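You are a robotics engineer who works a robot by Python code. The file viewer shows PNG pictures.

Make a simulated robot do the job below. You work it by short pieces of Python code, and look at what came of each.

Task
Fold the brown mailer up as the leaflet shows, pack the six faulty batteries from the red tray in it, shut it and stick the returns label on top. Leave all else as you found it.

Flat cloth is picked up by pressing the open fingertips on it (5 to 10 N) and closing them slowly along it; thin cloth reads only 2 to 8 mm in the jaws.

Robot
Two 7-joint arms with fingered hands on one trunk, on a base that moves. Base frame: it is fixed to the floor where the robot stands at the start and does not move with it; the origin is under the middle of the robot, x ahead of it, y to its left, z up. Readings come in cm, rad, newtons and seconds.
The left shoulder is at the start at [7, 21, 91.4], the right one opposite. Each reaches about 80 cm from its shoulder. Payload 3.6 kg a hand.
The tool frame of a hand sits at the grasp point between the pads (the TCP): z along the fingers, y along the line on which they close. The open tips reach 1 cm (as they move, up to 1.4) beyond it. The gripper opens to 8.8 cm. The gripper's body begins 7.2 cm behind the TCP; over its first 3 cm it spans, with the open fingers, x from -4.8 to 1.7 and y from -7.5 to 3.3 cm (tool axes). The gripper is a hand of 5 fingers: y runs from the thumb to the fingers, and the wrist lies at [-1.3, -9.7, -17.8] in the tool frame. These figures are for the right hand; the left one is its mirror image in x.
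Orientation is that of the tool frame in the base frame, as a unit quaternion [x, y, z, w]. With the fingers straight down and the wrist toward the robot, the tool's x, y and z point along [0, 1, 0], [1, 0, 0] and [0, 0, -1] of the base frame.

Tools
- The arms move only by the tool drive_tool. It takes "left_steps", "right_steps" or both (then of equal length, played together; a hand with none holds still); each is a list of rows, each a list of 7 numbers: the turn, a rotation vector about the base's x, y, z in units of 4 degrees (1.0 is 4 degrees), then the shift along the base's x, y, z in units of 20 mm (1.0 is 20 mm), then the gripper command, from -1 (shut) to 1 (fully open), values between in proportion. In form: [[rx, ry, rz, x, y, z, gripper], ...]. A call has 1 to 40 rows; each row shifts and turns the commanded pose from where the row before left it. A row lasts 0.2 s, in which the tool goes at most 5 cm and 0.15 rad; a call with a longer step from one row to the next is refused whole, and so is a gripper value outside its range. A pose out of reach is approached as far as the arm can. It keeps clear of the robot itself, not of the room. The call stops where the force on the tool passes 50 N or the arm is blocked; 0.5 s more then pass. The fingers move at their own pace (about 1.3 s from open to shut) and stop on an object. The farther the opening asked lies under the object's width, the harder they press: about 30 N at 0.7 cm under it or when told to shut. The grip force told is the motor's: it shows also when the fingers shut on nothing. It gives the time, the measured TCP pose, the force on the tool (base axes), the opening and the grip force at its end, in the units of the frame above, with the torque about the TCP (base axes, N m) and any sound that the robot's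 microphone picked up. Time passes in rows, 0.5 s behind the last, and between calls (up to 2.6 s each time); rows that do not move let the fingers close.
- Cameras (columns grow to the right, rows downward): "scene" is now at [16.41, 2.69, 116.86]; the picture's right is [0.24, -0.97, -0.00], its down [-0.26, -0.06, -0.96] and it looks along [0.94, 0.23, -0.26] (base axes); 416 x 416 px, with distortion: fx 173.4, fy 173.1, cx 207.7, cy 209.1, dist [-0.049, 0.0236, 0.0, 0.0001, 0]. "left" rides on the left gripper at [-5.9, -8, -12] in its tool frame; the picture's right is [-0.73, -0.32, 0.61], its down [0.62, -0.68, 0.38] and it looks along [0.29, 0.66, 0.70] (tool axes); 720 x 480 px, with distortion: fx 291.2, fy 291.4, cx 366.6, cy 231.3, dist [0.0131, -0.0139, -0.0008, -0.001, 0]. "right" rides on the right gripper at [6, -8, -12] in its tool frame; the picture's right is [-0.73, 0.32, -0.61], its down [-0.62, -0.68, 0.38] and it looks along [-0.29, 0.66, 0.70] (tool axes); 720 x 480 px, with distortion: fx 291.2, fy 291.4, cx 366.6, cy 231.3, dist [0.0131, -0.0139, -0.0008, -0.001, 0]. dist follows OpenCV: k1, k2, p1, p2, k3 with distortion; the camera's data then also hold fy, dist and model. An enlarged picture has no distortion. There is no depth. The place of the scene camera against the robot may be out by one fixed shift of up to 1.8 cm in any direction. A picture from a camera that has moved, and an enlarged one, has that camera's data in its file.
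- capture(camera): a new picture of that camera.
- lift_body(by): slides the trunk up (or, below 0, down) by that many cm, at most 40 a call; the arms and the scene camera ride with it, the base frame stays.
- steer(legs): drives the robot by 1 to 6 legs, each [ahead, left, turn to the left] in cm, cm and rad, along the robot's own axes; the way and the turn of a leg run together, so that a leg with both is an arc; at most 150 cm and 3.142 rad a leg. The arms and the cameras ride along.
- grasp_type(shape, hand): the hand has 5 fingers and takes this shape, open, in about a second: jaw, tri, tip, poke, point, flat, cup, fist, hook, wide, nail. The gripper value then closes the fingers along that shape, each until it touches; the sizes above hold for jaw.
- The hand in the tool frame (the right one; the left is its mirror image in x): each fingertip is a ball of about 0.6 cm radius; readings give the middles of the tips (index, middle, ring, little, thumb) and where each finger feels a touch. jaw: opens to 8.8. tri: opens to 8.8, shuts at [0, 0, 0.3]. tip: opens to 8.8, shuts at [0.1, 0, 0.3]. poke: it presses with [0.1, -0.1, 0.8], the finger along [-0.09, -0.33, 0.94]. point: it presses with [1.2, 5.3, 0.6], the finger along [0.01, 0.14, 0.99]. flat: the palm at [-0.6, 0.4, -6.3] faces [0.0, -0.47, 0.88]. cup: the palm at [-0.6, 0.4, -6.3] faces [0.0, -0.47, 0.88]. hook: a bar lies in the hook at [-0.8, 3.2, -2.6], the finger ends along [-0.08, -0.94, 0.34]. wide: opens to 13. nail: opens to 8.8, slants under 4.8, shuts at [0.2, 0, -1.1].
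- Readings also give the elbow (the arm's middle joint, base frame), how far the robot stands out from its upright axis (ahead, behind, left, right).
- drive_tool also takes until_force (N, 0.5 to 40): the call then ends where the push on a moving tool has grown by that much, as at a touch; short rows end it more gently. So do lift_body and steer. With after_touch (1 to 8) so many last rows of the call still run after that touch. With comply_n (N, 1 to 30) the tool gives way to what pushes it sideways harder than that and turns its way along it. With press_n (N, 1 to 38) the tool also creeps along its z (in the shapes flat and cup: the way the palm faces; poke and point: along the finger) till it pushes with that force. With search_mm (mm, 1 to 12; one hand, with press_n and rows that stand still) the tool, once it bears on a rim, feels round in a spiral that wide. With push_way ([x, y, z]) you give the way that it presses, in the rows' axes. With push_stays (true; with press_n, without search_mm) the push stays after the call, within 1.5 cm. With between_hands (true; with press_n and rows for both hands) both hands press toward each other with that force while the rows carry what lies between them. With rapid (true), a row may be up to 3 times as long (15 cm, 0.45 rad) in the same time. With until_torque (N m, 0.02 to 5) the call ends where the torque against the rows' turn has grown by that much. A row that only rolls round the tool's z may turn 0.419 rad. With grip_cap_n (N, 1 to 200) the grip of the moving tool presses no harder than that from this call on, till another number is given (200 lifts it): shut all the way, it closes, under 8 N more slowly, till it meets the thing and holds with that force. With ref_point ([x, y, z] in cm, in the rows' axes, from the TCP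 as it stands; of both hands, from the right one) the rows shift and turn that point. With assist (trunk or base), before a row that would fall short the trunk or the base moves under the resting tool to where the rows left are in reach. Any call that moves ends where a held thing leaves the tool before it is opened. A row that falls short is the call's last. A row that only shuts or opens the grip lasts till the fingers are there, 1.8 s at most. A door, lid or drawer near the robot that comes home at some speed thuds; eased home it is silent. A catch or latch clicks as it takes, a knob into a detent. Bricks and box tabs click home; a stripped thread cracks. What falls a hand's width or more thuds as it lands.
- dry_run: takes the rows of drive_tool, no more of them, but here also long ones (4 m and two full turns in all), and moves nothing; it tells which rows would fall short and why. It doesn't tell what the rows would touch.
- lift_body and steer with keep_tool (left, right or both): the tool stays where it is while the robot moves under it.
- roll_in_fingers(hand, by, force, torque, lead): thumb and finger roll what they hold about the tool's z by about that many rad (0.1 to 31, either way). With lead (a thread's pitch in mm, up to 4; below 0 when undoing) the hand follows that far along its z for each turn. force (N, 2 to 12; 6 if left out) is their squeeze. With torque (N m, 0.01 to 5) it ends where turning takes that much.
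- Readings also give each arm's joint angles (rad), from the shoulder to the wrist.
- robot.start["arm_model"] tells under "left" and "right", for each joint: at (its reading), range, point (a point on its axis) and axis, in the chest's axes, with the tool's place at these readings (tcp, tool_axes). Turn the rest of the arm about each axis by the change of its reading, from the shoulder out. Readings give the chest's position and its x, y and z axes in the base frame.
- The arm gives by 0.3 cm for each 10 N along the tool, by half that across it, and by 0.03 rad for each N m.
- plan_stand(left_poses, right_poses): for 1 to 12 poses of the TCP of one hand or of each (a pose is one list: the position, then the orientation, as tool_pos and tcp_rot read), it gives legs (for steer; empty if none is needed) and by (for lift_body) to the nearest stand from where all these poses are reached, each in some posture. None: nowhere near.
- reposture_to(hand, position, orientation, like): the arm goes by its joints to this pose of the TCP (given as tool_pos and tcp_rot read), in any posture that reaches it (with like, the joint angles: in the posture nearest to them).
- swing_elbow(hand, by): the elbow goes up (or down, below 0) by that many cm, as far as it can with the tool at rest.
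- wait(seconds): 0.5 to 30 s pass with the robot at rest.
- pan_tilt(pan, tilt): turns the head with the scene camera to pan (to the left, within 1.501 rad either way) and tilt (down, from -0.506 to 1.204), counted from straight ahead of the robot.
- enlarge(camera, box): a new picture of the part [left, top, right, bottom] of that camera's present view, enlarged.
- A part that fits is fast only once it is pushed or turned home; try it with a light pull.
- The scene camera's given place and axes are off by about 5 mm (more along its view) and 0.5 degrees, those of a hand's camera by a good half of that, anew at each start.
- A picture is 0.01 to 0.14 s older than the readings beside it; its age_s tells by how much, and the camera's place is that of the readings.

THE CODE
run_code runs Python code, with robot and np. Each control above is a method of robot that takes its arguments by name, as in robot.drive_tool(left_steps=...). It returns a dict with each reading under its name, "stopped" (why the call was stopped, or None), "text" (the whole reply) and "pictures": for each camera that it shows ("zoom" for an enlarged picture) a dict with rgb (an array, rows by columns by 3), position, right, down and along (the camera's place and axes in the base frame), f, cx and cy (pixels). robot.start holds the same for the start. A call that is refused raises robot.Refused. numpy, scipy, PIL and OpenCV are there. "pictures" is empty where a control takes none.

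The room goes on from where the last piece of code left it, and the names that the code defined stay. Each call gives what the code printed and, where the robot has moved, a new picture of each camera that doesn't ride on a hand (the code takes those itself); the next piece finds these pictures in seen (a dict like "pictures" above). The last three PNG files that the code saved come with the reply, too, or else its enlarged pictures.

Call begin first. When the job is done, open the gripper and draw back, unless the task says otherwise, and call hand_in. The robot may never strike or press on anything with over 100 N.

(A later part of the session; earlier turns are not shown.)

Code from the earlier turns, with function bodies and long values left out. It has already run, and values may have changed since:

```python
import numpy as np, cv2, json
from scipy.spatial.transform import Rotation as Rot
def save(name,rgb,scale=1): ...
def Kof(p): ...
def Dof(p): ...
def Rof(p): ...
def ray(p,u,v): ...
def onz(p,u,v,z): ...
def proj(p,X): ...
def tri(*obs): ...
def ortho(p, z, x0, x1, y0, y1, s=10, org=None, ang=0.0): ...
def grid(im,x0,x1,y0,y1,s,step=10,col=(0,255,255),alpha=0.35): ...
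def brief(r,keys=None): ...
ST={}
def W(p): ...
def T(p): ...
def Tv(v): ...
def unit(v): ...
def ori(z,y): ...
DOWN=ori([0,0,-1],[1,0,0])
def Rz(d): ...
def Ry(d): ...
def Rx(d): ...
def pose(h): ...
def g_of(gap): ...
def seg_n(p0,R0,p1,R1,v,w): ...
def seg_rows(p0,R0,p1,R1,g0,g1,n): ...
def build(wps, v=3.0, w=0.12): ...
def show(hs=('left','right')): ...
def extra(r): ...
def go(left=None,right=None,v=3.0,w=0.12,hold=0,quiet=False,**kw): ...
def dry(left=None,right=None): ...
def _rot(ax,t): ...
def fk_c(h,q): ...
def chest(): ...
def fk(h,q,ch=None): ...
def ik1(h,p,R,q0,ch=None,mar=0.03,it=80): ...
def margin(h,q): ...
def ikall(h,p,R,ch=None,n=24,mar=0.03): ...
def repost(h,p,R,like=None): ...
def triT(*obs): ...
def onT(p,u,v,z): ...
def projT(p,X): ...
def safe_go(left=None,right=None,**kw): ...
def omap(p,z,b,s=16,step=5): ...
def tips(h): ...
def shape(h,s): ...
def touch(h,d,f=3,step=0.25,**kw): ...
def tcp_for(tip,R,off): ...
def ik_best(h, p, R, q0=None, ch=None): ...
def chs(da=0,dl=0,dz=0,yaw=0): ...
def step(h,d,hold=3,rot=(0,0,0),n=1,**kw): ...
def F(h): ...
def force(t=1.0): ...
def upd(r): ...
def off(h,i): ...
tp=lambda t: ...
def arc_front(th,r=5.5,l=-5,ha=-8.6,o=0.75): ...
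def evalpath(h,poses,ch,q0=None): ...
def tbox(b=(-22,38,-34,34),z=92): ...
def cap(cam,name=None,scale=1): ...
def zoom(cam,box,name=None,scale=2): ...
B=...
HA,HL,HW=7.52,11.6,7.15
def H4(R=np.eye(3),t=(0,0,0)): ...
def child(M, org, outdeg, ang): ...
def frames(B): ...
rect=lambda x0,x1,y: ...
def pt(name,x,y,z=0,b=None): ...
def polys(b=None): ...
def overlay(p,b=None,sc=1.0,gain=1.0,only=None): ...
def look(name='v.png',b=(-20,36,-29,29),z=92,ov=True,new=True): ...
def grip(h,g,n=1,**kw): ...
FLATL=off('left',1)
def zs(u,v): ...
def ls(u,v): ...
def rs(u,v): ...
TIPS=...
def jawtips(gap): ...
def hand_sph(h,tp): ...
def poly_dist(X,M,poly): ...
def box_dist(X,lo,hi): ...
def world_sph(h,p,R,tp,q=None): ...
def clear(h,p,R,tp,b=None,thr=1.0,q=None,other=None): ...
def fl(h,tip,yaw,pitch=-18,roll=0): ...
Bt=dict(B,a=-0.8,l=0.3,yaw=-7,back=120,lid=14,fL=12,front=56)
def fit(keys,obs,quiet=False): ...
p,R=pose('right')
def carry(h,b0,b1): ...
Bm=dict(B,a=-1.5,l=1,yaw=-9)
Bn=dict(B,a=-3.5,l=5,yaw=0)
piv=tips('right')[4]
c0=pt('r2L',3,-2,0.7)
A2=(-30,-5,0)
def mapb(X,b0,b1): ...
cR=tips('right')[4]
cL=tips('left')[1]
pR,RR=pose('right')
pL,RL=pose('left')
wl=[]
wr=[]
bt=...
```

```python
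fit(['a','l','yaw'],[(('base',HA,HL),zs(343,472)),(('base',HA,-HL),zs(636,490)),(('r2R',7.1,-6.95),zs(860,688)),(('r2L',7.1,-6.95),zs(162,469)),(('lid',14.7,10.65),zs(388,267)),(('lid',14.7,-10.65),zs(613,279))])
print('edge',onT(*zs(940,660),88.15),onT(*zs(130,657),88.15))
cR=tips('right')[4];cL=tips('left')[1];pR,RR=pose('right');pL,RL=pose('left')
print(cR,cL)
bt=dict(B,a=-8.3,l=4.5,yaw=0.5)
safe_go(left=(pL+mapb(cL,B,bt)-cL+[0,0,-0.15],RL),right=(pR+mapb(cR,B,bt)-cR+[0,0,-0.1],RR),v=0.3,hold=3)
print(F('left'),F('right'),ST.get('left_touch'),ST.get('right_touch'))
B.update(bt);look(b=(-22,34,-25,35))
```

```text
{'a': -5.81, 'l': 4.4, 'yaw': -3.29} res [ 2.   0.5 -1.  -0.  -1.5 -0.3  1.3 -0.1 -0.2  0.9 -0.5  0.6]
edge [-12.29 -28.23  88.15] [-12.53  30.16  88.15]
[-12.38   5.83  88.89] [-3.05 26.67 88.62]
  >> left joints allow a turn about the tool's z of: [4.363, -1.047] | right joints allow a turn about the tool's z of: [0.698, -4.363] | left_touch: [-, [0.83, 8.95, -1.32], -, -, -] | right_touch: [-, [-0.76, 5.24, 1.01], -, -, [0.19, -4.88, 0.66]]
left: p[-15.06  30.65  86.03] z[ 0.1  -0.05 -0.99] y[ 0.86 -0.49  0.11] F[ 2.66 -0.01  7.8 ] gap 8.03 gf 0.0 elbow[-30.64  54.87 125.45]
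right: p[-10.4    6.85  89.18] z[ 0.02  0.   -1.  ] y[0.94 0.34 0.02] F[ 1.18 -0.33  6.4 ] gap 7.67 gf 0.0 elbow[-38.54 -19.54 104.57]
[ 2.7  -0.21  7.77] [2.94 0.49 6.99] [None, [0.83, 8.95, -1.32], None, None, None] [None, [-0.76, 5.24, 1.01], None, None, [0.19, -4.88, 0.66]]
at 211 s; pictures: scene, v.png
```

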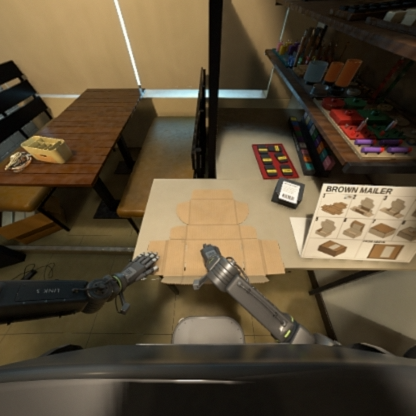

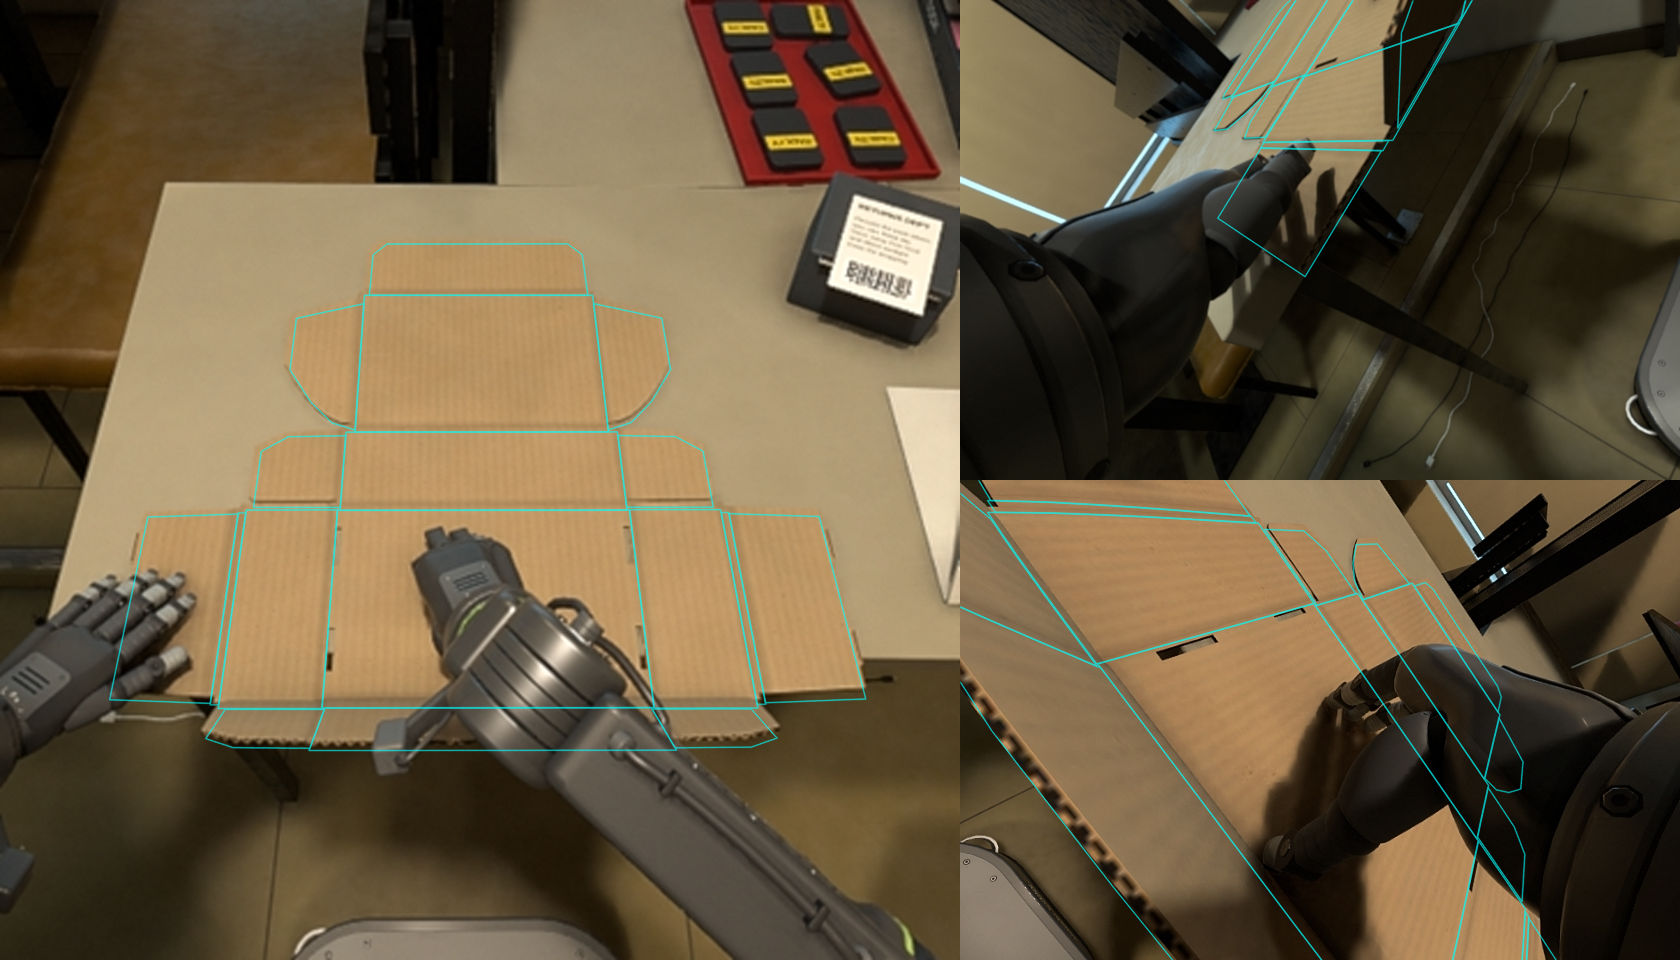

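```python
B.update(a=-7.85,l=4.5,yaw=0.3,front=54)
pL,RL=pose('left')
A3=(-70,-20,-8)
safe_go(left=[(pL+[0,0,4],RL),fl('left',[8,28,98],-50,-15,-5),fl('left',[14,26,94],*A3)],v=2.5)
EDGE=np.array([-12.3,0,88.15])
def rock(h,deg,dz=0):
    p,R=pose(h);Q=Ry(deg);return (EDGE+Q.apply(p-EDGE)+[0,0,dz],Q*R)
pR0,RR0=pose('right')
safe_go(right=[rock('right',d,-0.15) for d in(-4,-8,-12)],v=0.3,w=0.02,hold=3)
print(F('right'),ST.get('right_touch'))
Bt=dict(B,tilt=-12,a=-12.3+4.45*np.cos(np.radians(12)),z=88.23+4.45*np.sin(np.radians(12)),back=-4,lid=-2)
B0=dict(B);B.update(Bt)
look(b=(-22,34,-25,35))
```

```text
NOT MOVED: left hand would fall short: row 6 (row 6: the arm is stretched; short by 0.7 cm and 0.035 rad; the last pose is in reach with the trunk moved by -15.0 cm; with assist the robot looks for a place from which the rows are in reach)
left fingertips at the last pose, as now bent (base frame): [[68.2, 18.2, 93.9], [69.1, 20.1, 93.4], [68.3, 21.9, 93.3], [66.3, 23.8, 93.4], [64.4, 15.9, 94.9]]
Traceback (most recent call last):
  File "code48", line 5, in <module>
    safe_go(left=[(pL+[0,0,4],RL),fl('left',[8,28,98],-50,-15,-5),fl('left',[14,26,94],*A3)],v=2.5)
    ~~~~~~~^^^^^^^^^^^^^^^^^^^^^^^^^^^^^^^^^^^^^^^^^^^^^^^^^^^^^^^^^^^^^^^^^^^^^^^^^^^^^^^^^^^^^^^^
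  File "code19", line 9, in safe_go
    print('NOT MOVED:',r['text']);raise RuntimeError('dry run fails')
                                  ^^^^^^^^^^^^^^^^^^^^^^^^^^^^^^^^^^^
RuntimeError: dry run fails
at 213 s; pictures: scene
```

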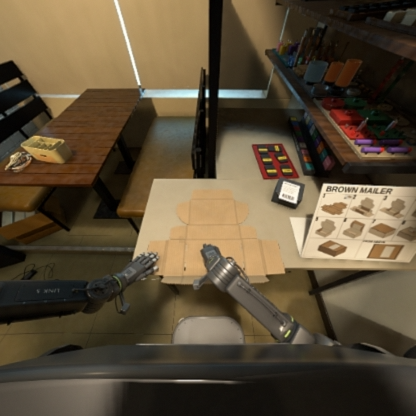

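```python
safe_go(left=[(pL+[0,0,4],RL),fl('left',[6,29,99],-45,-15,-5)],v=2.5)
EDGE=np.array([-12.3,0,88.15])
def rock(h,deg,dz=0):
    p,R=pose(h);Q=Ry(deg);return (EDGE+Q.apply(p-EDGE)+[0,0,dz],Q*R)
pR0,RR0=pose('right')
safe_go(right=[rock('right',d,-0.15) for d in(-4,-8,-12)],v=0.3,w=0.02,hold=3)
print(F('right'),ST.get('right_touch'))
Bt=dict(B,tilt=-12,a=-12.3+4.45*np.cos(np.radians(12)),z=88.23+4.45*np.sin(np.radians(12)),back=-4,lid=-2)
B0=dict(B);B.update(Bt)
look(b=(-22,34,-25,35))
for A in[(-50,-16,-8),(-55,-16,-8),(-60,-18,-8),(-70,-20,-8)]:
    out=[]
    for tip in([12.5,23,89.5],[15.5,15.5,89.5]):
        p,R=fl('left',tip,*A);out.append(([round(ik_best('left',p,R,ch=chs(da=da,dz=dz))[1],2) for da,dz in((0,0),(0,-4),(3,-3))],clear('left',p,R,TIPS['flat'],thr=0.8)))
    print(A,out)
print([round(ik_best('right',pR0,RR0,ch=chs(da=da,dz=dz))[1],2) for da,dz in((0,0),(0,-4),(3,-3))])
```

```text
>> left joints allow a turn about the tool's z of: [4.887, -2.793] | right_touch: [-, [-0.72, 5.22, 1.0], -, -, [0.29, -4.93, 0.72]]
left: p[-0.95 33.88 94.99] z[ 0.1  -0.22 -0.97] y[ 0.7  -0.68  0.23] F[ 0.01 -0.63  0.  ] gap 8.03 gf 0.0 elbow[-28.59  55.19 129.03]
   left off by [-0.27 -0.01 -0.3 ] 1.8 deg
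  >> right joints allow a turn about the tool's z of: [0.698, -4.712] | right_touch: [-, [-0.75, 5.25, 1.07], -, -, [0.24, -5.04, 0.74]]
right: p[-10.78   7.    89.38] z[ 0.23  0.   -0.97] y[0.92 0.34 0.21] F[ 1.66 -0.79 10.2 ] gap 7.66 gf 0.1 elbow[-41.74 -20.33 104.74]
[ 1.49 -0.91 10.37] [None, [-0.75, 5.25, 1.07], None, None, [0.24, -5.04, 0.74]]
(-50, -16, -8) [([0.94, 0.98, 1.03], 'table/f2:0.8'), ([0.95, 1.05, 1.02], 'lid/thumb:0.7 fL/f0:-0.6 fL/f1:-0.6 fL/f2:-0.8 fL/f3:-0.4 fL/palm:0.5 fL/thumb:-0.7 eBL/thumb:0.7 table/f2:0.8')]
(-55, -16, -8) [([0.8, 0.87, 0.92], 'table/f2:0.8'), ([0.82, 0.94, 1.0], 'fL/f0:-0.6 fL/f1:-0.6 fL/f2:-0.7 fL/f3:-0.4 fL/palm:0.5 fL/thumb:-0.5 table/f2:0.8')]
(-60, -18, -8) [([0.61, 0.71, 0.78], 'table/f0:0.8 table/f2:0.7'), ([0.6, 0.8, 0.87], 'fL/f0:-0.8 fL/f1:-0.6 fL/f2:-0.5 fL/f3:-0.3 fL/palm:0.5 fL/thumb:-0.1 table/f0:0.8 table/f2:0.7')]
(-70, -20, -8) [([-0.08, 0.34, 0.47], 'table/f0:0.7 table/f2:0.7 table/f3:0.8'), ([-0.1, 0.35, 0.56], 'fL/f0:-0.8 fL/f1:-0.1 fL/f2:-0.2 fL/f3:-0.2 fL/thumb:0.1 table/f0:0.7 table/f2:0.7 table/f3:0.8')]
[0.35, 0.25, 0.28]
at 224 s; pictures: scene, v.png
```

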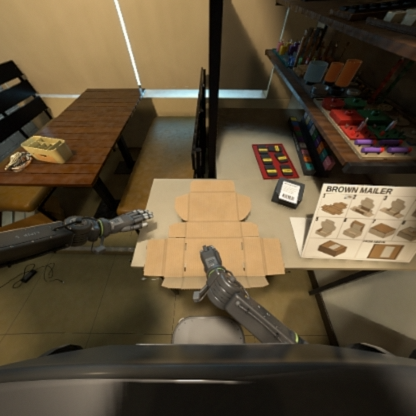

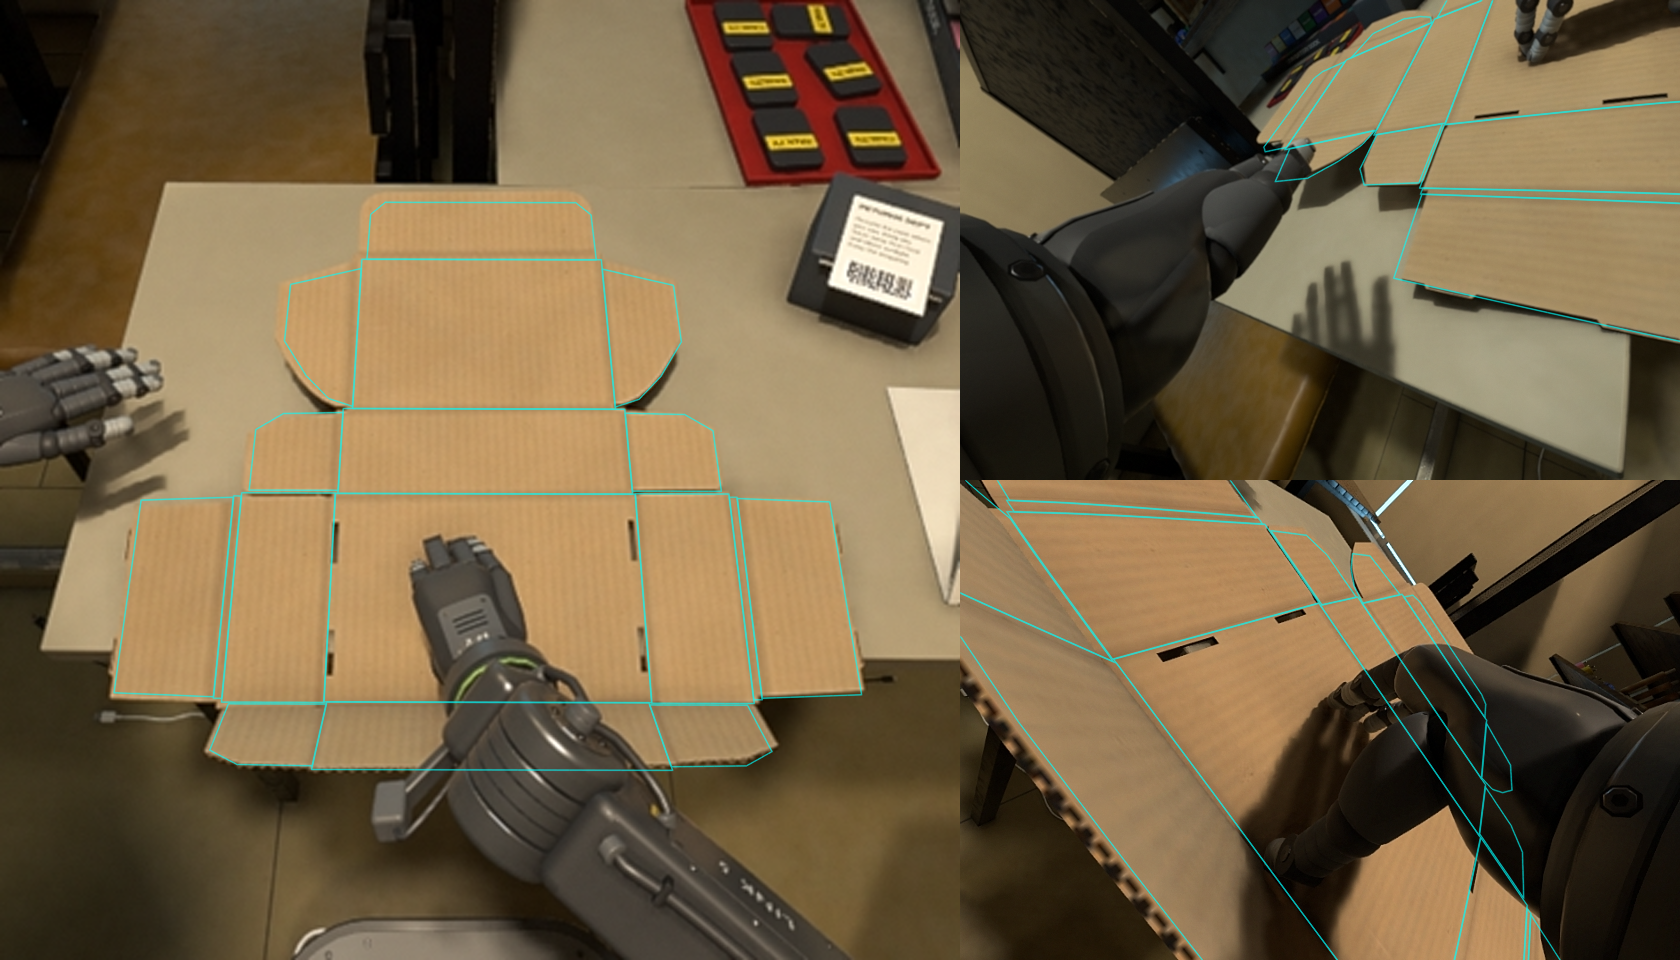

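```python
A3=(-60,-20,-8)
safe_go(left=[fl('left',[12.5,25,95],*A3),fl('left',[13,23.5,89.9],*A3),fl('left',[16,16.5,89.9],*A3)],v=1.2)
print(F('right'),ST.get('left_touch'))
R3=fl('left',[0,0,0],*A3)[1]
def liftpose(th,k=0.5):
    b=dict(B0,back=th,lid=0);R=Ry(-th*k)*R3
    return tcp_for(pt('lid',9,12,-2.6,b),R,FLATL),R
for th in(15,30,45,60,70):
    p,R=liftpose(th);q,m=ik_best('left',p,R)
    print(th,round(m,2),clear('left',p,R,TIPS['flat'],dict(B0,back=th,lid=0),thr=0.5,q=q,other=('right',pR0,RR0,TIPS['jaw'])))
look(b=(-22,34,-25,35),ov=False)
```

```text
>> left joints allow a turn about the tool's z of: [0.0, -2.967] | right_touch: [-, [-0.68, 5.34, 0.97], -, -, [0.22, -4.94, 0.71]]
left: p[10.7  22.6  85.34] z[ 0.06 -0.37 -0.93] y[ 0.51 -0.79  0.34] F[0.37 0.45 0.3 ] gap 8.03 gf 0.0 elbow[-16.79  36.56 117.05]
[0.41 0.04 9.4 ] None
15 0.46 fL/f0:-0.6 fL/f1:-0.7 fL/f2:-0.6 fL/thumb:-0.4
30 0.82 fL/f0:-0.6 fL/f1:-0.7 fL/f2:-0.6 fL/thumb:-0.3
45 0.95 fL/f0:-0.4 fL/f1:-0.5 fL/f2:-0.6 fL/thumb:0.4
60 1.03 fL/f0:-0.7 fL/f1:-0.7 fL/f2:-0.5
70 1.0 fL/f0:-0.7 fL/f1:-0.7 fL/f2:-0.4
at 234 s; pictures: scene, v.png
```

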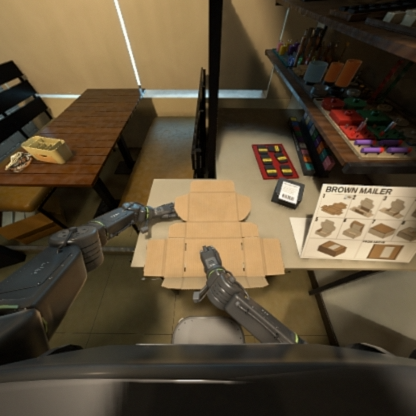

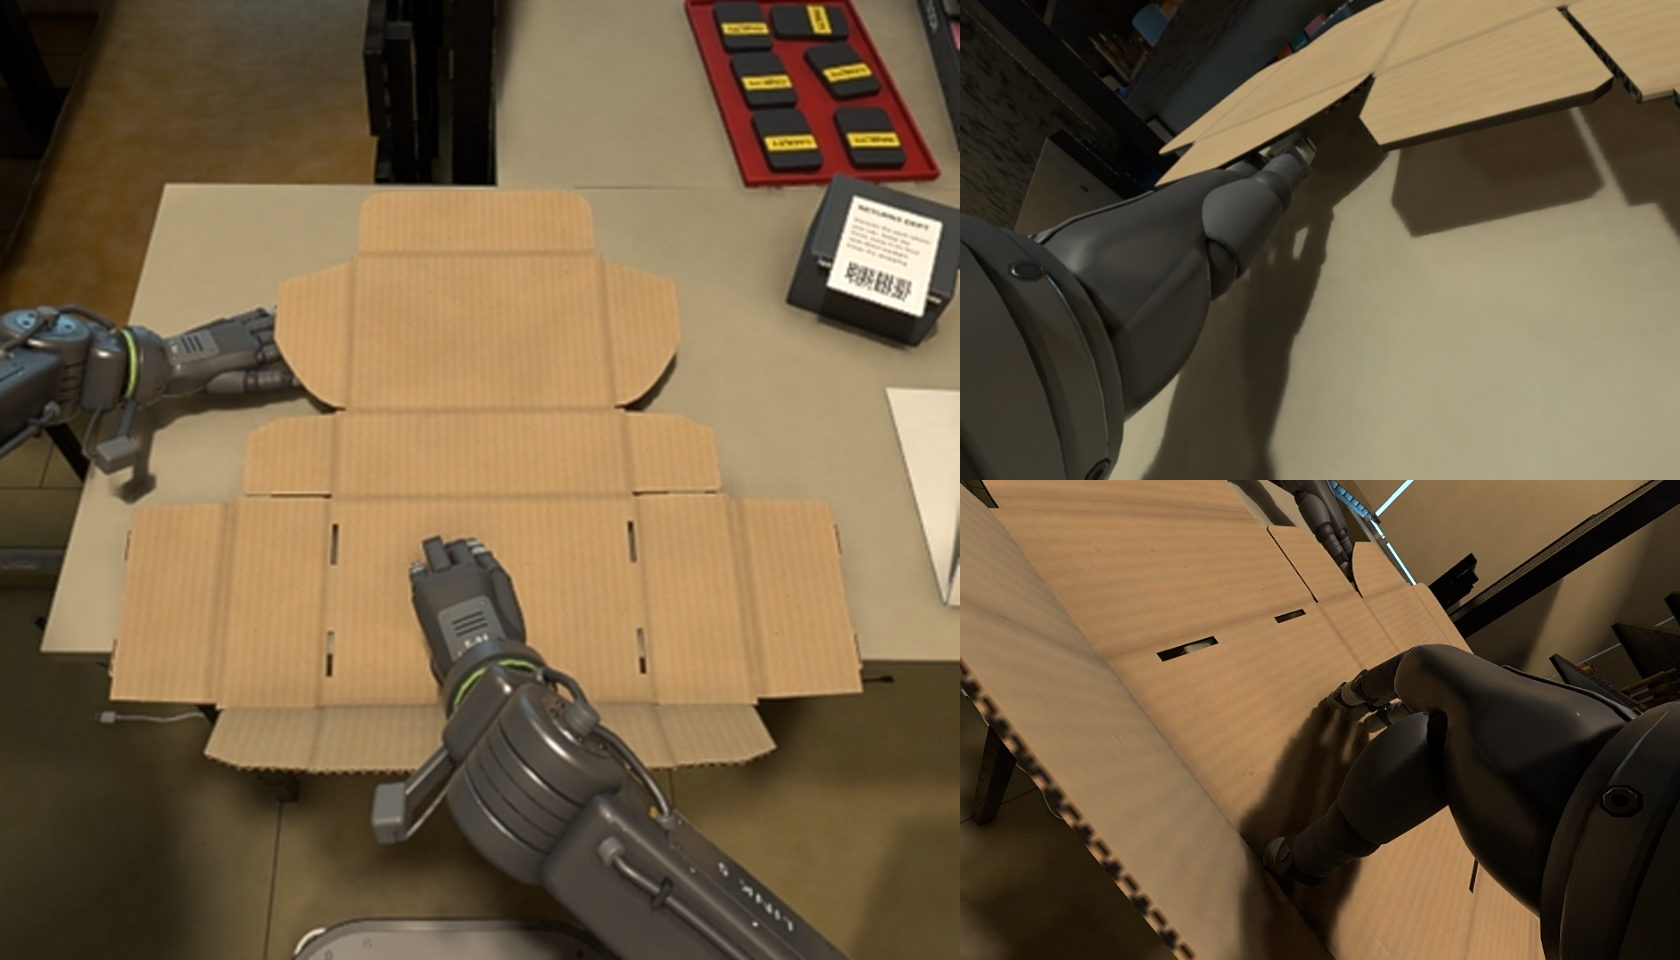

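```python
B.update(B0)
go(right=[rock('right',6,-0.1),(pR0+[0,0,-0.25],Ry(2.0)*RR0)],v=0.3,w=0.02,hold=3)
print(F('right'),ST.get('right_touch'),F('left'),ST.get('left_touch'))
for th in(15,30,45,60,75):
    safe_go(left=[liftpose(th-7),liftpose(th)],v=0.8,hold=3,quiet=True)
    print(th,F('left'),ST.get('left_touch'),F('right'))
    if np.linalg.norm(F('left'))>6: break
B.update(back=65,lid=15,fL=12)
look(b=(-22,34,-25,35))
```

```text
>> right joints allow a turn about the tool's z of: [0.698, -4.189] | left_touch: [-, -, -, -, [-3.84, 4.81, -4.38]] | right_touch: [-, [-0.86, 5.13, 0.87], -, -, [0.3, -5.04, 0.63]]
right: p[-10.39   6.85  89.1 ] z[ 0.02  0.01 -1.  ] y[0.94 0.34 0.02] F[-4.07 -0.49 14.1 ] gap 7.68 gf 0.0 elbow[-38.52 -20.07 104.43]
   right off by [0.04 0.01 0.17] 1.5 deg
[-4.11  0.11 13.8 ] [None, [-0.86, 5.13, 0.87], None, None, [0.3, -5.04, 0.63]] [ 0.5   0.41 -2.39] [None, None, None, None, [-3.84, 4.81, -4.38]]
NOT MOVED: left hand would fall short: row 1 (row 1: the arm is stretched; short by 0.5 cm and 0.017 rad; another posture of the arm reaches the last pose; with assist the robot looks for a place from which the rows are in reach)
left fingertips at the last pose, as now bent (base frame): [[78.1, 17.0, 90.1], [78.7, 19.0, 90.0], [77.6, 20.7, 90.1], [75.3, 22.2, 90.2], [74.8, 14.0, 90.7]]
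Traceback (most recent call last):
  File "code51", line 6, in <module>
    safe_go(left=[liftpose(th-7),liftpose(th)],v=0.8,hold=3,quiet=True)
    ~~~~~~~^^^^^^^^^^^^^^^^^^^^^^^^^^^^^^^^^^^^^^^^^^^^^^^^^^^^^^^^^^^^
  File "code19", line 9, in safe_go
    print('NOT MOVED:',r['text']);raise RuntimeError('dry run fails')
                                  ^^^^^^^^^^^^^^^^^^^^^^^^^^^^^^^^^^^
RuntimeError: dry run fails
at 240 s; pictures: scene
```

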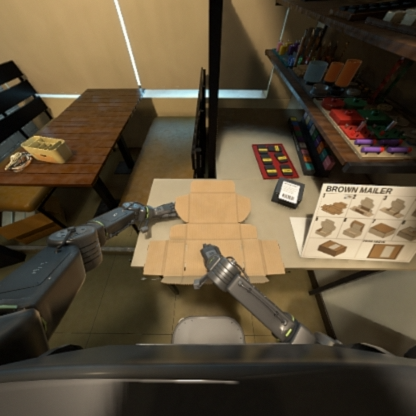

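```python
for th in(30,45,60,75):
    safe_go(left=[liftpose(th-7),liftpose(th)],v=0.8,hold=3,quiet=True)
    print(th,F('left'),ST.get('left_touch'),F('right'))
    if np.linalg.norm(F('left'))>6: break
B.update(back=65,lid=15,fL=12)
look(b=(-22,34,-25,35))
```

```text
30 [ 0.51  0.01 -3.27] [None, None, None, None, [-3.63, 5.22, -4.15]] [ 1.86  1.7  13.55]
45 [ 1.05  1.23 -2.29] [None, None, None, None, [-3.61, 5.29, -4.18]] [ 2.1   0.28 13.55]
60 [ 1.47  1.36 -1.82] [None, None, None, None, [-3.56, 5.15, -4.26]] [ 1.91  0.22 12.47]
75 [ 1.62  1.05 -1.32] [None, None, None, None, [-3.54, 4.92, -4.3]] [ 0.44  0.45 11.8 ]
at 252 s; pictures: scene, v.png
```

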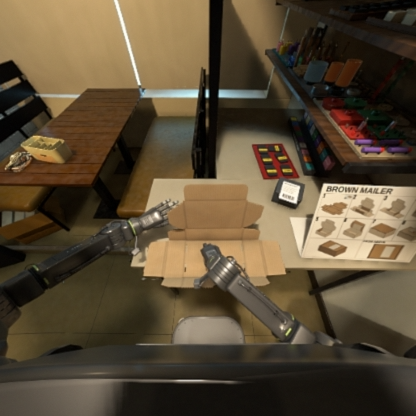

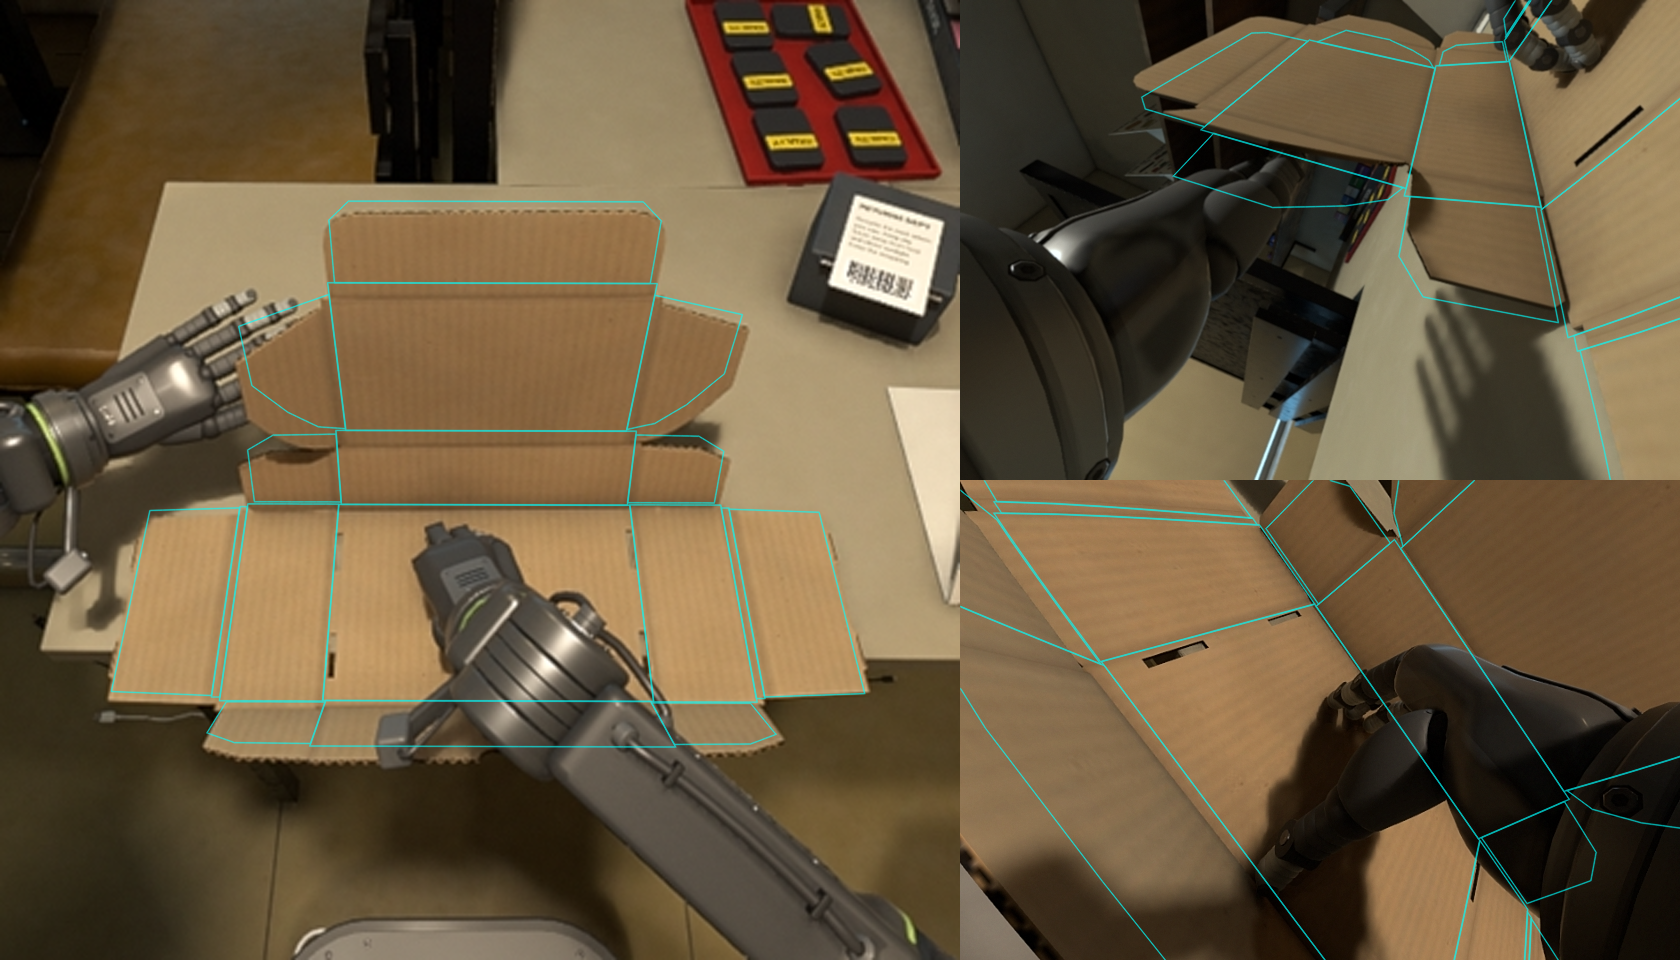

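```python
safe_go(left=[liftpose(60),liftpose(45),liftpose(36)],v=0.8,hold=3,quiet=True);print(F('left'),ST.get('left_touch'))
B.update(a=-8.1,back=45,lid=0,fL=0,front=52)
look(b=(-22,34,-25,35))
FD=unit([0,0.77,0.64]);PN=unit([0,-0.64,0.77])
def ori_flat(f,n):
    f=unit(f);n=np.array(n,float);n=unit(n-f*(n@f))
    Mw=np.stack([f,n,np.cross(f,n)],1);Mt=np.stack([FD,PN,np.cross(FD,PN)],1)
    return Rot.from_matrix(Mw@Mt.T)
def pushlid(th,thh=None,toe=8,x=3.5,y=7.5,z=-0.75,down=10):
    b=dict(B,back=th,lid=0);M=frames(dict(B,back=thh or th,lid=0))['lid']
    n=M[:3,2];f=-M[:3,1]+np.tan(np.radians(toe))*n-np.tan(np.radians(down))*M[:3,0];R=ori_flat(f,n)
    return tcp_for(pt('lid',x,y,z,b),R,FLATL),R
for pitch in(-20,-30):
    ph=pt('base',0,1,1.0);Rh=Rz(15)*Ry(pitch)*DOWN;q,m=ik_best('right',ph,Rh)
    print('R',pitch,round(m,2),clear('right',ph,Rh,TIPS['shut'],dict(B,back=122,lid=8),thr=1.5,q=q))
for th,thh in((45,70),(70,80),(90,90),(110,105),(125,115)):
    p,R=pushlid(th,thh);q,m=ik_best('left',p,R)
    print(th,round(m,2),q,clear('left',p,R,TIPS['flat'],dict(B,back=th,lid=0),thr=0.5,q=q,other=('right',ph,Rh,TIPS['shut'])))
```

```text
[ 0.17  0.11 -0.24] None
R -20 0.62 base/f0:0.2 base/f1:0.2 base/f2:0.5 base/thumb:-0.2 back/f1:1.0 back/f2:0.8 back/f3:0.9 lid/f0:1.0 lid/f1:0.6 lid/f2:0.4 lid/f3:0.4 lid/palm:0.1 table/f0:0.4 table/f1:0.4 table/f2:0.7 table/thumb:-0.0
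R -30 0.68 base/f0:0.4 base/f1:0.4 base/f2:0.6 base/thumb:-0.3 front/wrist:0.7 back/f1:1.5 back/f2:1.3 lid/f1:1.3 lid/f2:1.1 lid/f3:1.2 lid/palm:1.3 table/f0:0.5 table/f1:0.5 table/f2:0.8 table/thumb:-0.1
45 -0.32 [ 1.14  0.52 -2.05  0.71  0.12  1.41  2.77] lid/f0:-0.6 lid/f1:0.1 fL/f0:-0.4 fL/f1:0.2 fL/palm:-0.7 fL/thumb:0.1
70 -0.15 [ 1.1   0.61 -1.87  0.87 -0.09  1.41  2.69] lid/f0:-0.6 lid/f1:0.1 lid/f2:0.4 lid/thumb:0.2 fL/f0:0.3 fL/palm:0.2 fL/thumb:-1.0
90 0.02 [ 1.14  0.62 -2.    1.01 -0.02  1.4   2.46] back/f3:0.1 lid/f0:-0.4 lid/f1:0.2 lid/f2:0.1 lid/f3:0.2 lid/thumb:0.4 fL/f3:0.0 fL/thumb:-0.6 eBL/f3:0.4
110 0.27 [ 1.19  0.75 -2.09  1.31 -0.04  1.14  2.17] back/f3:-0.0 lid/f0:-0.2 lid/f1:0.2 lid/f2:-0.0 lid/f3:-0.0 fL/f3:-0.3 fL/thumb:-0.2 eBL/f3:0.3
125 0.42 [ 1.14  0.82 -2.06  1.43 -0.1   0.99  2.  ] back/f3:-0.1 lid/f0:-0.1 lid/f1:0.2 lid/f2:-0.2 lid/f3:-0.2 fL/f3:-0.5 fL/thumb:0.2 eBL/f3:0.2
at 258 s; pictures: scene, v.png
```

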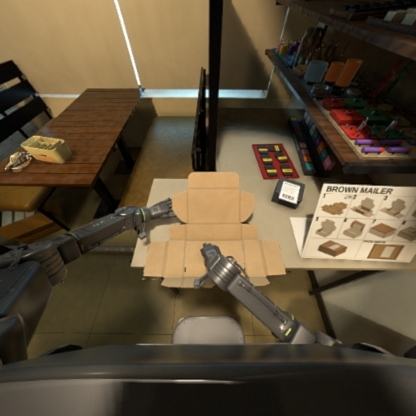

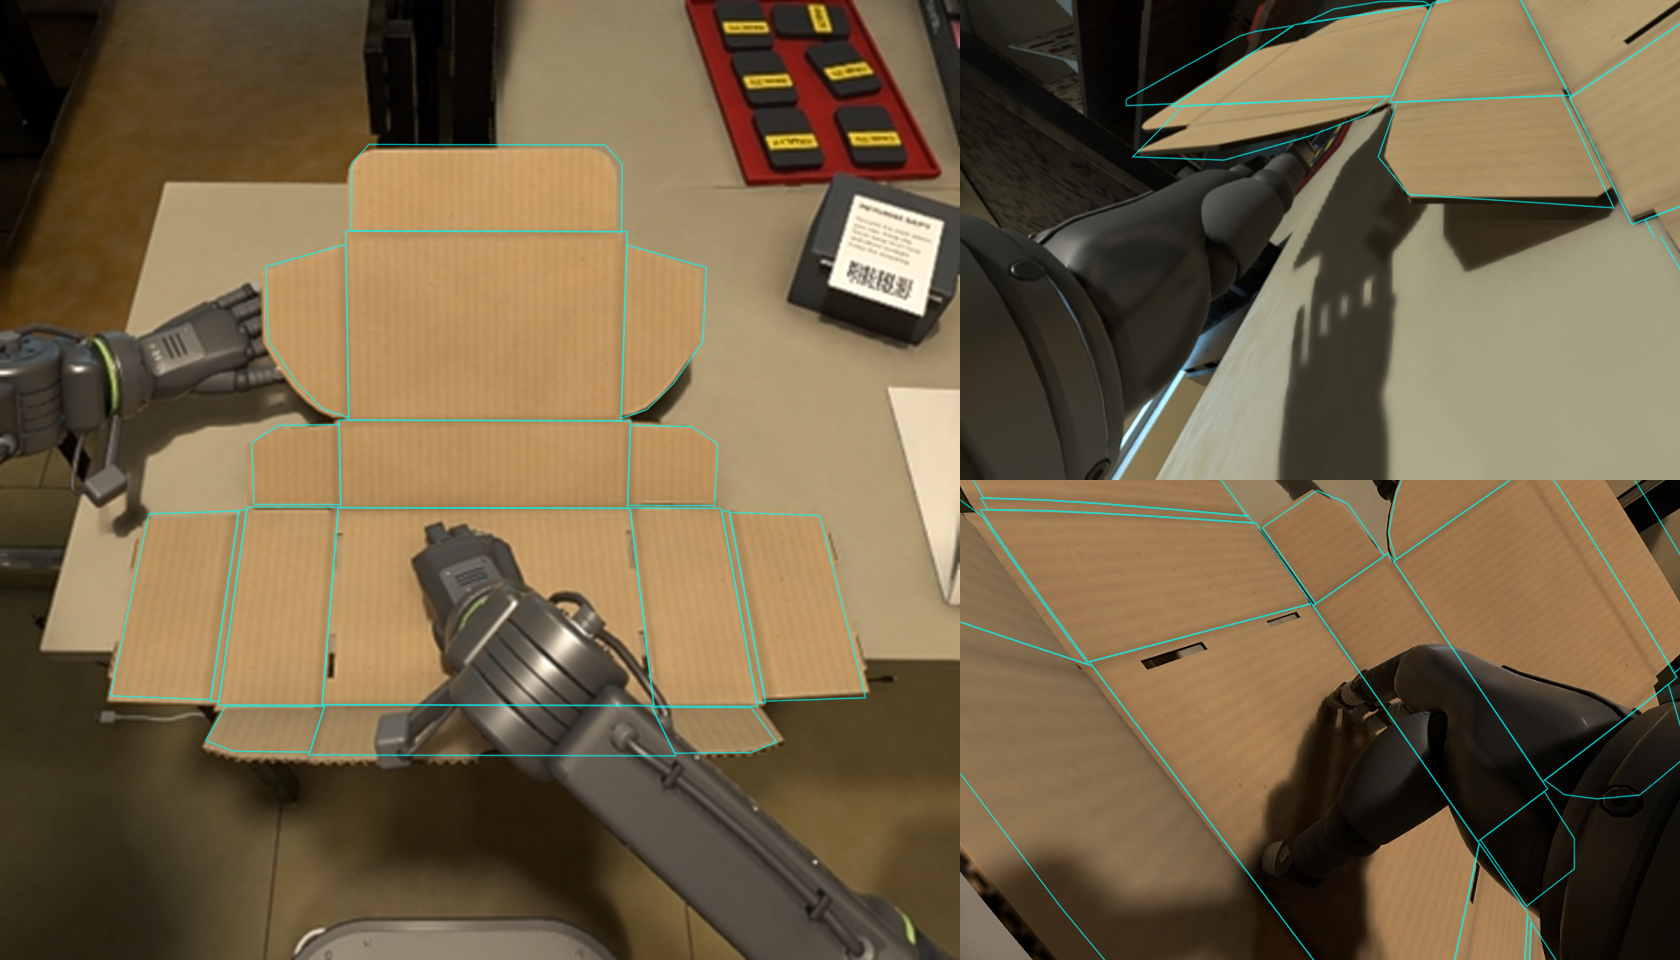

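```python
B['back']=42
def cgrip(th,thh=None,toe=5,x=4.5,y=11.0,z=-0.75,down=10,gap=5):
    b=dict(B,back=th,lid=0);M=frames(dict(B,back=thh or th,lid=0))['lid']
    n=M[:3,2];zz=-M[:3,1]+np.tan(np.radians(toe))*n-np.tan(np.radians(down))*M[:3,0];R=ori(zz,-n)
    return tcp_for(pt('lid',x,y,z,b),R,jawtips(gap)[1]*[-1,1,1]),R
ph=pt('base',-0.5,1,1.0);Rh=Rz(15)*Ry(-26)*DOWN
for toe,dn in((5,10),(12,15)):
  for th,thh in((42,55),(70,75),(90,90),(110,108),(125,120)):
    p,R=cgrip(th,thh,toe=toe,down=dn);q,m=ik_best('left',p,R)
    print(th,round(m,2),q,clear('left',p,R,jawtips(5),dict(B,back=th,lid=0),thr=0.5,q=q,other=('right',ph,Rh,TIPS['shut'])))
print(ST['left_joint angles'])
```

```text
42 0.32 [ 1.28  0.67 -2.2   1.27  0.61  0.55  2.68] lid/f0:-0.3 lid/f1:0.1 fL/f0:-0.5 fL/f1:0.1 fL/f2:0.4 fL/palm:0.4
70 0.83 [ 0.95  0.92 -1.73  1.59  0.55  0.38  2.17] lid/f0:-0.1 lid/f1:0.1 fL/f0:-0.2 fL/f1:0.1 fL/f2:0.2 fL/f3:0.4 fL/palm:0.4
90 0.81 [ 0.35  0.93 -1.05  1.71  0.04  0.36  2.19] lid/f0:0.0 lid/f1:0.1 lid/f2:0.5 fL/f0:0.0 fL/f1:0.1 fL/f2:0.1 fL/f3:0.2 fL/palm:0.4
110 0.83 [-0.04  0.77 -0.65  1.68 -0.23  0.57  1.98] lid/f0:0.1 lid/f1:0.1 lid/f2:0.5 fL/f0:0.1 fL/f1:0.1 fL/f2:0.0 fL/f3:0.1 fL/palm:0.4
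125 0.67 [-0.02  0.78 -0.78  1.59  0.03  0.75  1.52] lid/f0:0.2 lid/f1:0.1 lid/f2:0.4 fL/f0:0.1 fL/f1:0.1 fL/f2:-0.0 fL/f3:-0.0 fL/palm:0.4
42 0.19 [ 1.33  0.57 -2.33  1.11  0.53  0.76  2.81] lid/f0:-0.3 lid/f1:0.1 fL/f0:-0.3 fL/f1:0.1 fL/f2:0.4 fL/palm:0.1
70 0.6 [ 1.16  0.87 -1.97  1.52  0.43  0.48  2.36] lid/f0:-0.1 lid/f1:0.1 fL/f0:-0.1 fL/f1:0.1 fL/f2:0.2 fL/palm:0.3
90 0.82 [ 0.77  1.   -1.53  1.69  0.29  0.4   2.07] lid/f0:0.0 lid/f1:0.1 fL/f0:0.0 fL/f1:0.1 fL/f2:0.1 fL/f3:0.4 fL/palm:0.5
110 0.78 [ 0.12  0.9  -0.83  1.73 -0.22  0.49  2.02] lid/f0:0.1 lid/f1:0.1 fL/f0:0.1 fL/f1:0.1 fL/f2:0.1 fL/f3:0.3
125 0.79 [ 0.04  0.87 -0.84  1.68 -0.03  0.62  1.59] lid/f0:0.1 lid/f1:0.1 fL/f0:0.1 fL/f1:0.1 fL/f2:0.0 fL/f3:0.2
[0.771, 0.682, -1.356, 1.052, -0.276, 0.531, 1.007]
at 258 s; pictures: none, as the robot has not moved
```

```python
pL,RL=pose('left')
safe_go(left=[(pL+[-3,9,0.5],RL),(pL+[-5,12,6],RL)],v=2,quiet=True)
shape('left','jaw')
p1,R1=cgrip(42,55,toe=5,down=10,y=11.3,z=-2.0)
pa=p1+[0,9.5,1]
print(clear('left',pa,R1,jawtips(5),thr=1.5))
safe_go(left=(pa,R1,g_of(5)),v=2)
# right hand re-seat
pR,RR=pose('right')
safe_go(right=[(pR+[0,0,1.0],RR),(pR+[1.5,-1,2.5],Rz(15)*Ry(-15)*DOWN,g_of(5)),(ph+[0,0,1.5],Rh,-1)],v=0.6,hold=4,grip_cap_n=25)
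touch('right',[0,0,-2],f=3,step=0.1);print(tips('right'),ST.get('right_touch'))
look(b=(-22,34,-25,35))
```

```text
>> left joints allow a turn about the tool's z of: [0.873, 0.0] | right_touch: [-, [-0.8, 5.23, 0.98], -, -, [0.01, -5.06, 0.71]]
left: p[ 7.57 25.67 98.12] z[-0.16 -0.98 -0.09] y[ 0.81 -0.08 -0.58] F[0.53 0.61 0.2 ] gap 5.11 gf 0.0 elbow[-19.79  47.73 124.36]
  >> right joints allow a turn about the tool's z of: [0.524, -2.094]
right: p[-8.65  5.47 90.18] z[ 0.4   0.11 -0.91] y[0.88 0.24 0.42] F[0.34 0.54 0.3 ] gap 0.9 gf 0.1 elbow[-44.4  -21.01 105.59]
   right off by [-0.05 -0.03 -0.55] 1.4 deg
  >> right joints allow a turn about the tool's z of: [0.524, -2.094] | stopped in row 13 (right hand): the force on the tool changed by as much as was asked; the commanded pose now lies on the row's line, as far along as the tool got
right: p[-8.67  5.5  89.18] z[ 0.4   0.11 -0.91] y[0.88 0.24 0.42] F[-0.4   1.13  2.1 ] gap 0.02 gf 25.4 elbow[-44.6  -20.44 105.17]
[[-8.87  6.04 88.99]
 [-8.34  4.59 88.99]
 [-7.91  3.26 89.29]
 [-7.66  1.99 90.29]
 [-8.28  5.52 89.52]] None
at 274 s; pictures: scene, v.png
```

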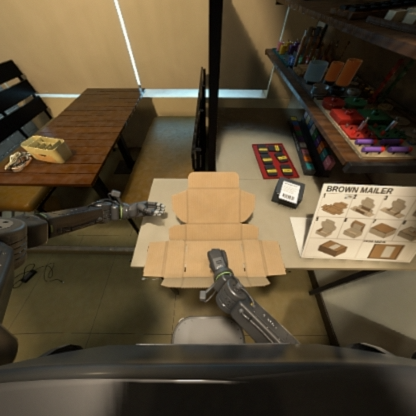

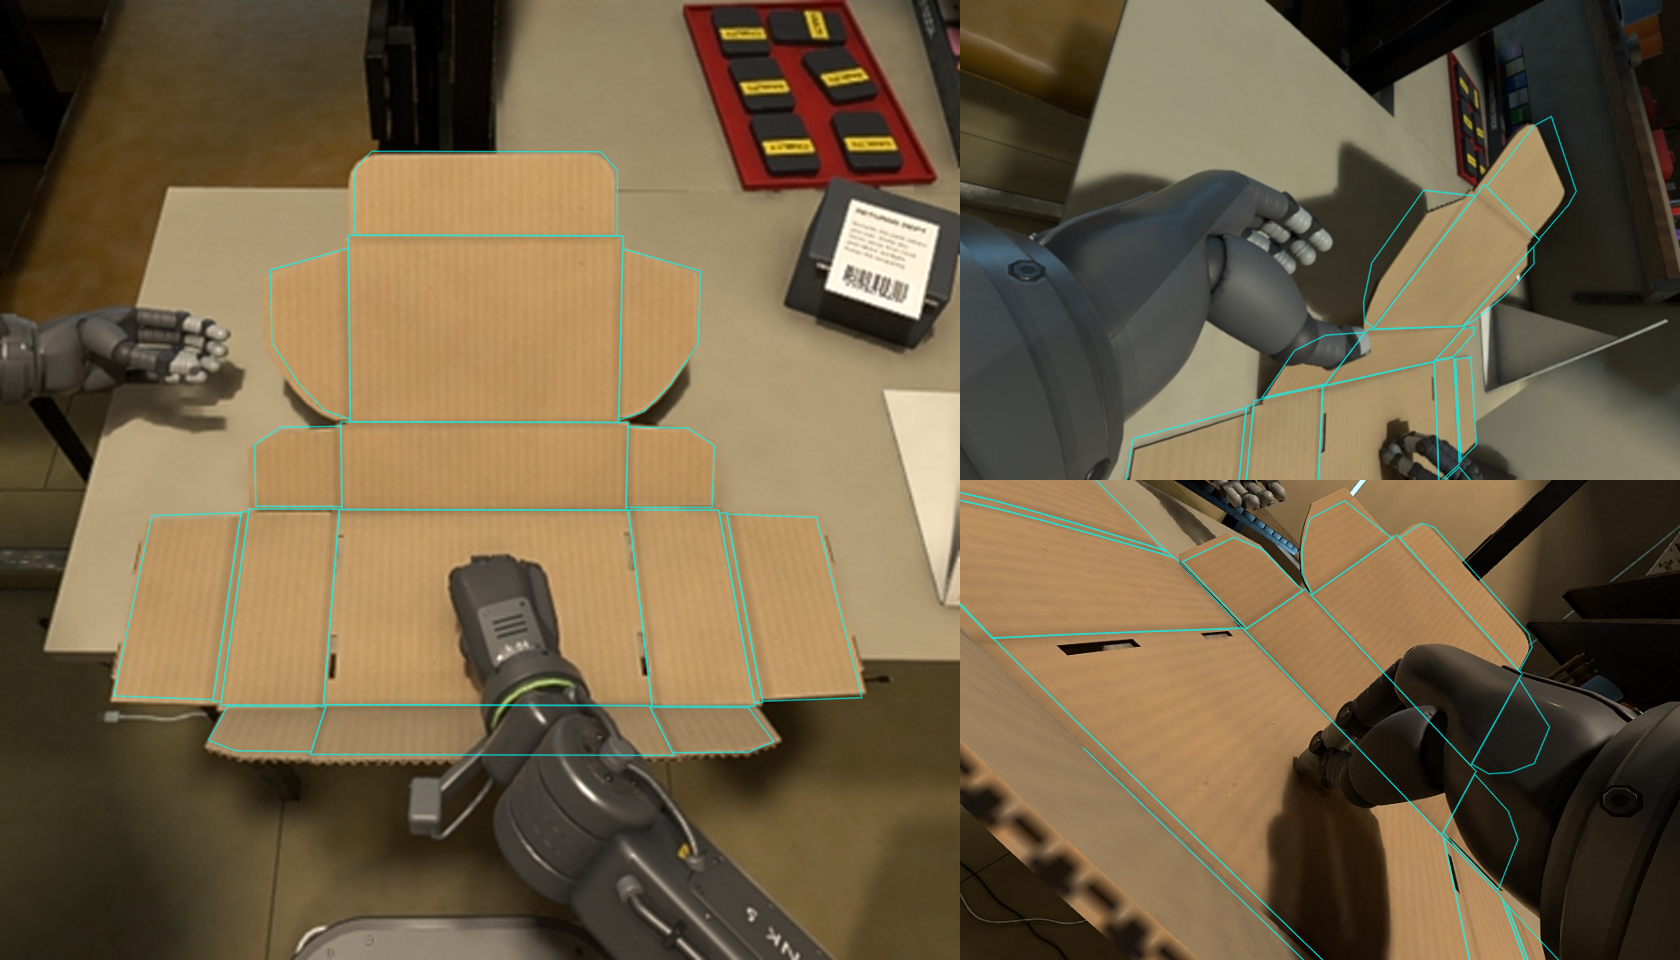

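```python
def pressto(h,f,d=0.12,n=12):
    for i in range(n):
        step(h,[0,0,-d])
        if F(h)[2]>=f: break
    print('press',h,F(h),pose(h)[0])
pressto('right',13)
safe_go(left=(p1,R1),v=1.2,quiet=True)
cg=lambda th,thh:cgrip(th,thh,toe=6,down=10,y=11.3)
for th,thh in((55,62),(70,75),(85,85),(100,100),(112,110),(122,118)):
    safe_go(left=cg(th,thh),v=0.7,w=0.06,hold=3,quiet=True)
    print(th,F('left'),ST.get('left_touch'),F('right'))
    if np.linalg.norm(F('left'))>6: break
B.update(back=th-3,lid=8)
look(b=(-26,26,-22,34),z=96)
```

```text
press right [-0.85 -1.3  17.45] [-8.58  5.56 89.15]
55 [ 0.92  0.87 -0.27] [[-0.64, 2.53, 0.45], None, None, None, None] [-0.98 -1.23 17.78]
70 [ 1.38 -0.15 -0.36] [[-0.62, 2.71, 0.51], None, None, None, None] [-0.57 -0.98 18.01]
85 [ 1.76  0.35 -0.36] [[-0.53, 2.65, 0.45], None, None, None, None] [-0.57 -1.26 17.38]
100 [1.56 1.24 0.25] [[-0.5, 2.58, 0.45], None, None, None, None] [-0.75 -1.58 17.57]
112 [1.53 0.44 0.42] [[-0.54, 2.72, 0.51], [0.93, 2.64, 0.51], None, None, None] [ 0.12 -1.06 17.19]
122 [1.43 0.17 1.07] [[-0.45, 2.59, 0.5], [0.91, 2.55, 0.49], None, None, None] [ 0.44 -0.91 17.29]
at 294 s; pictures: scene, v.png
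```

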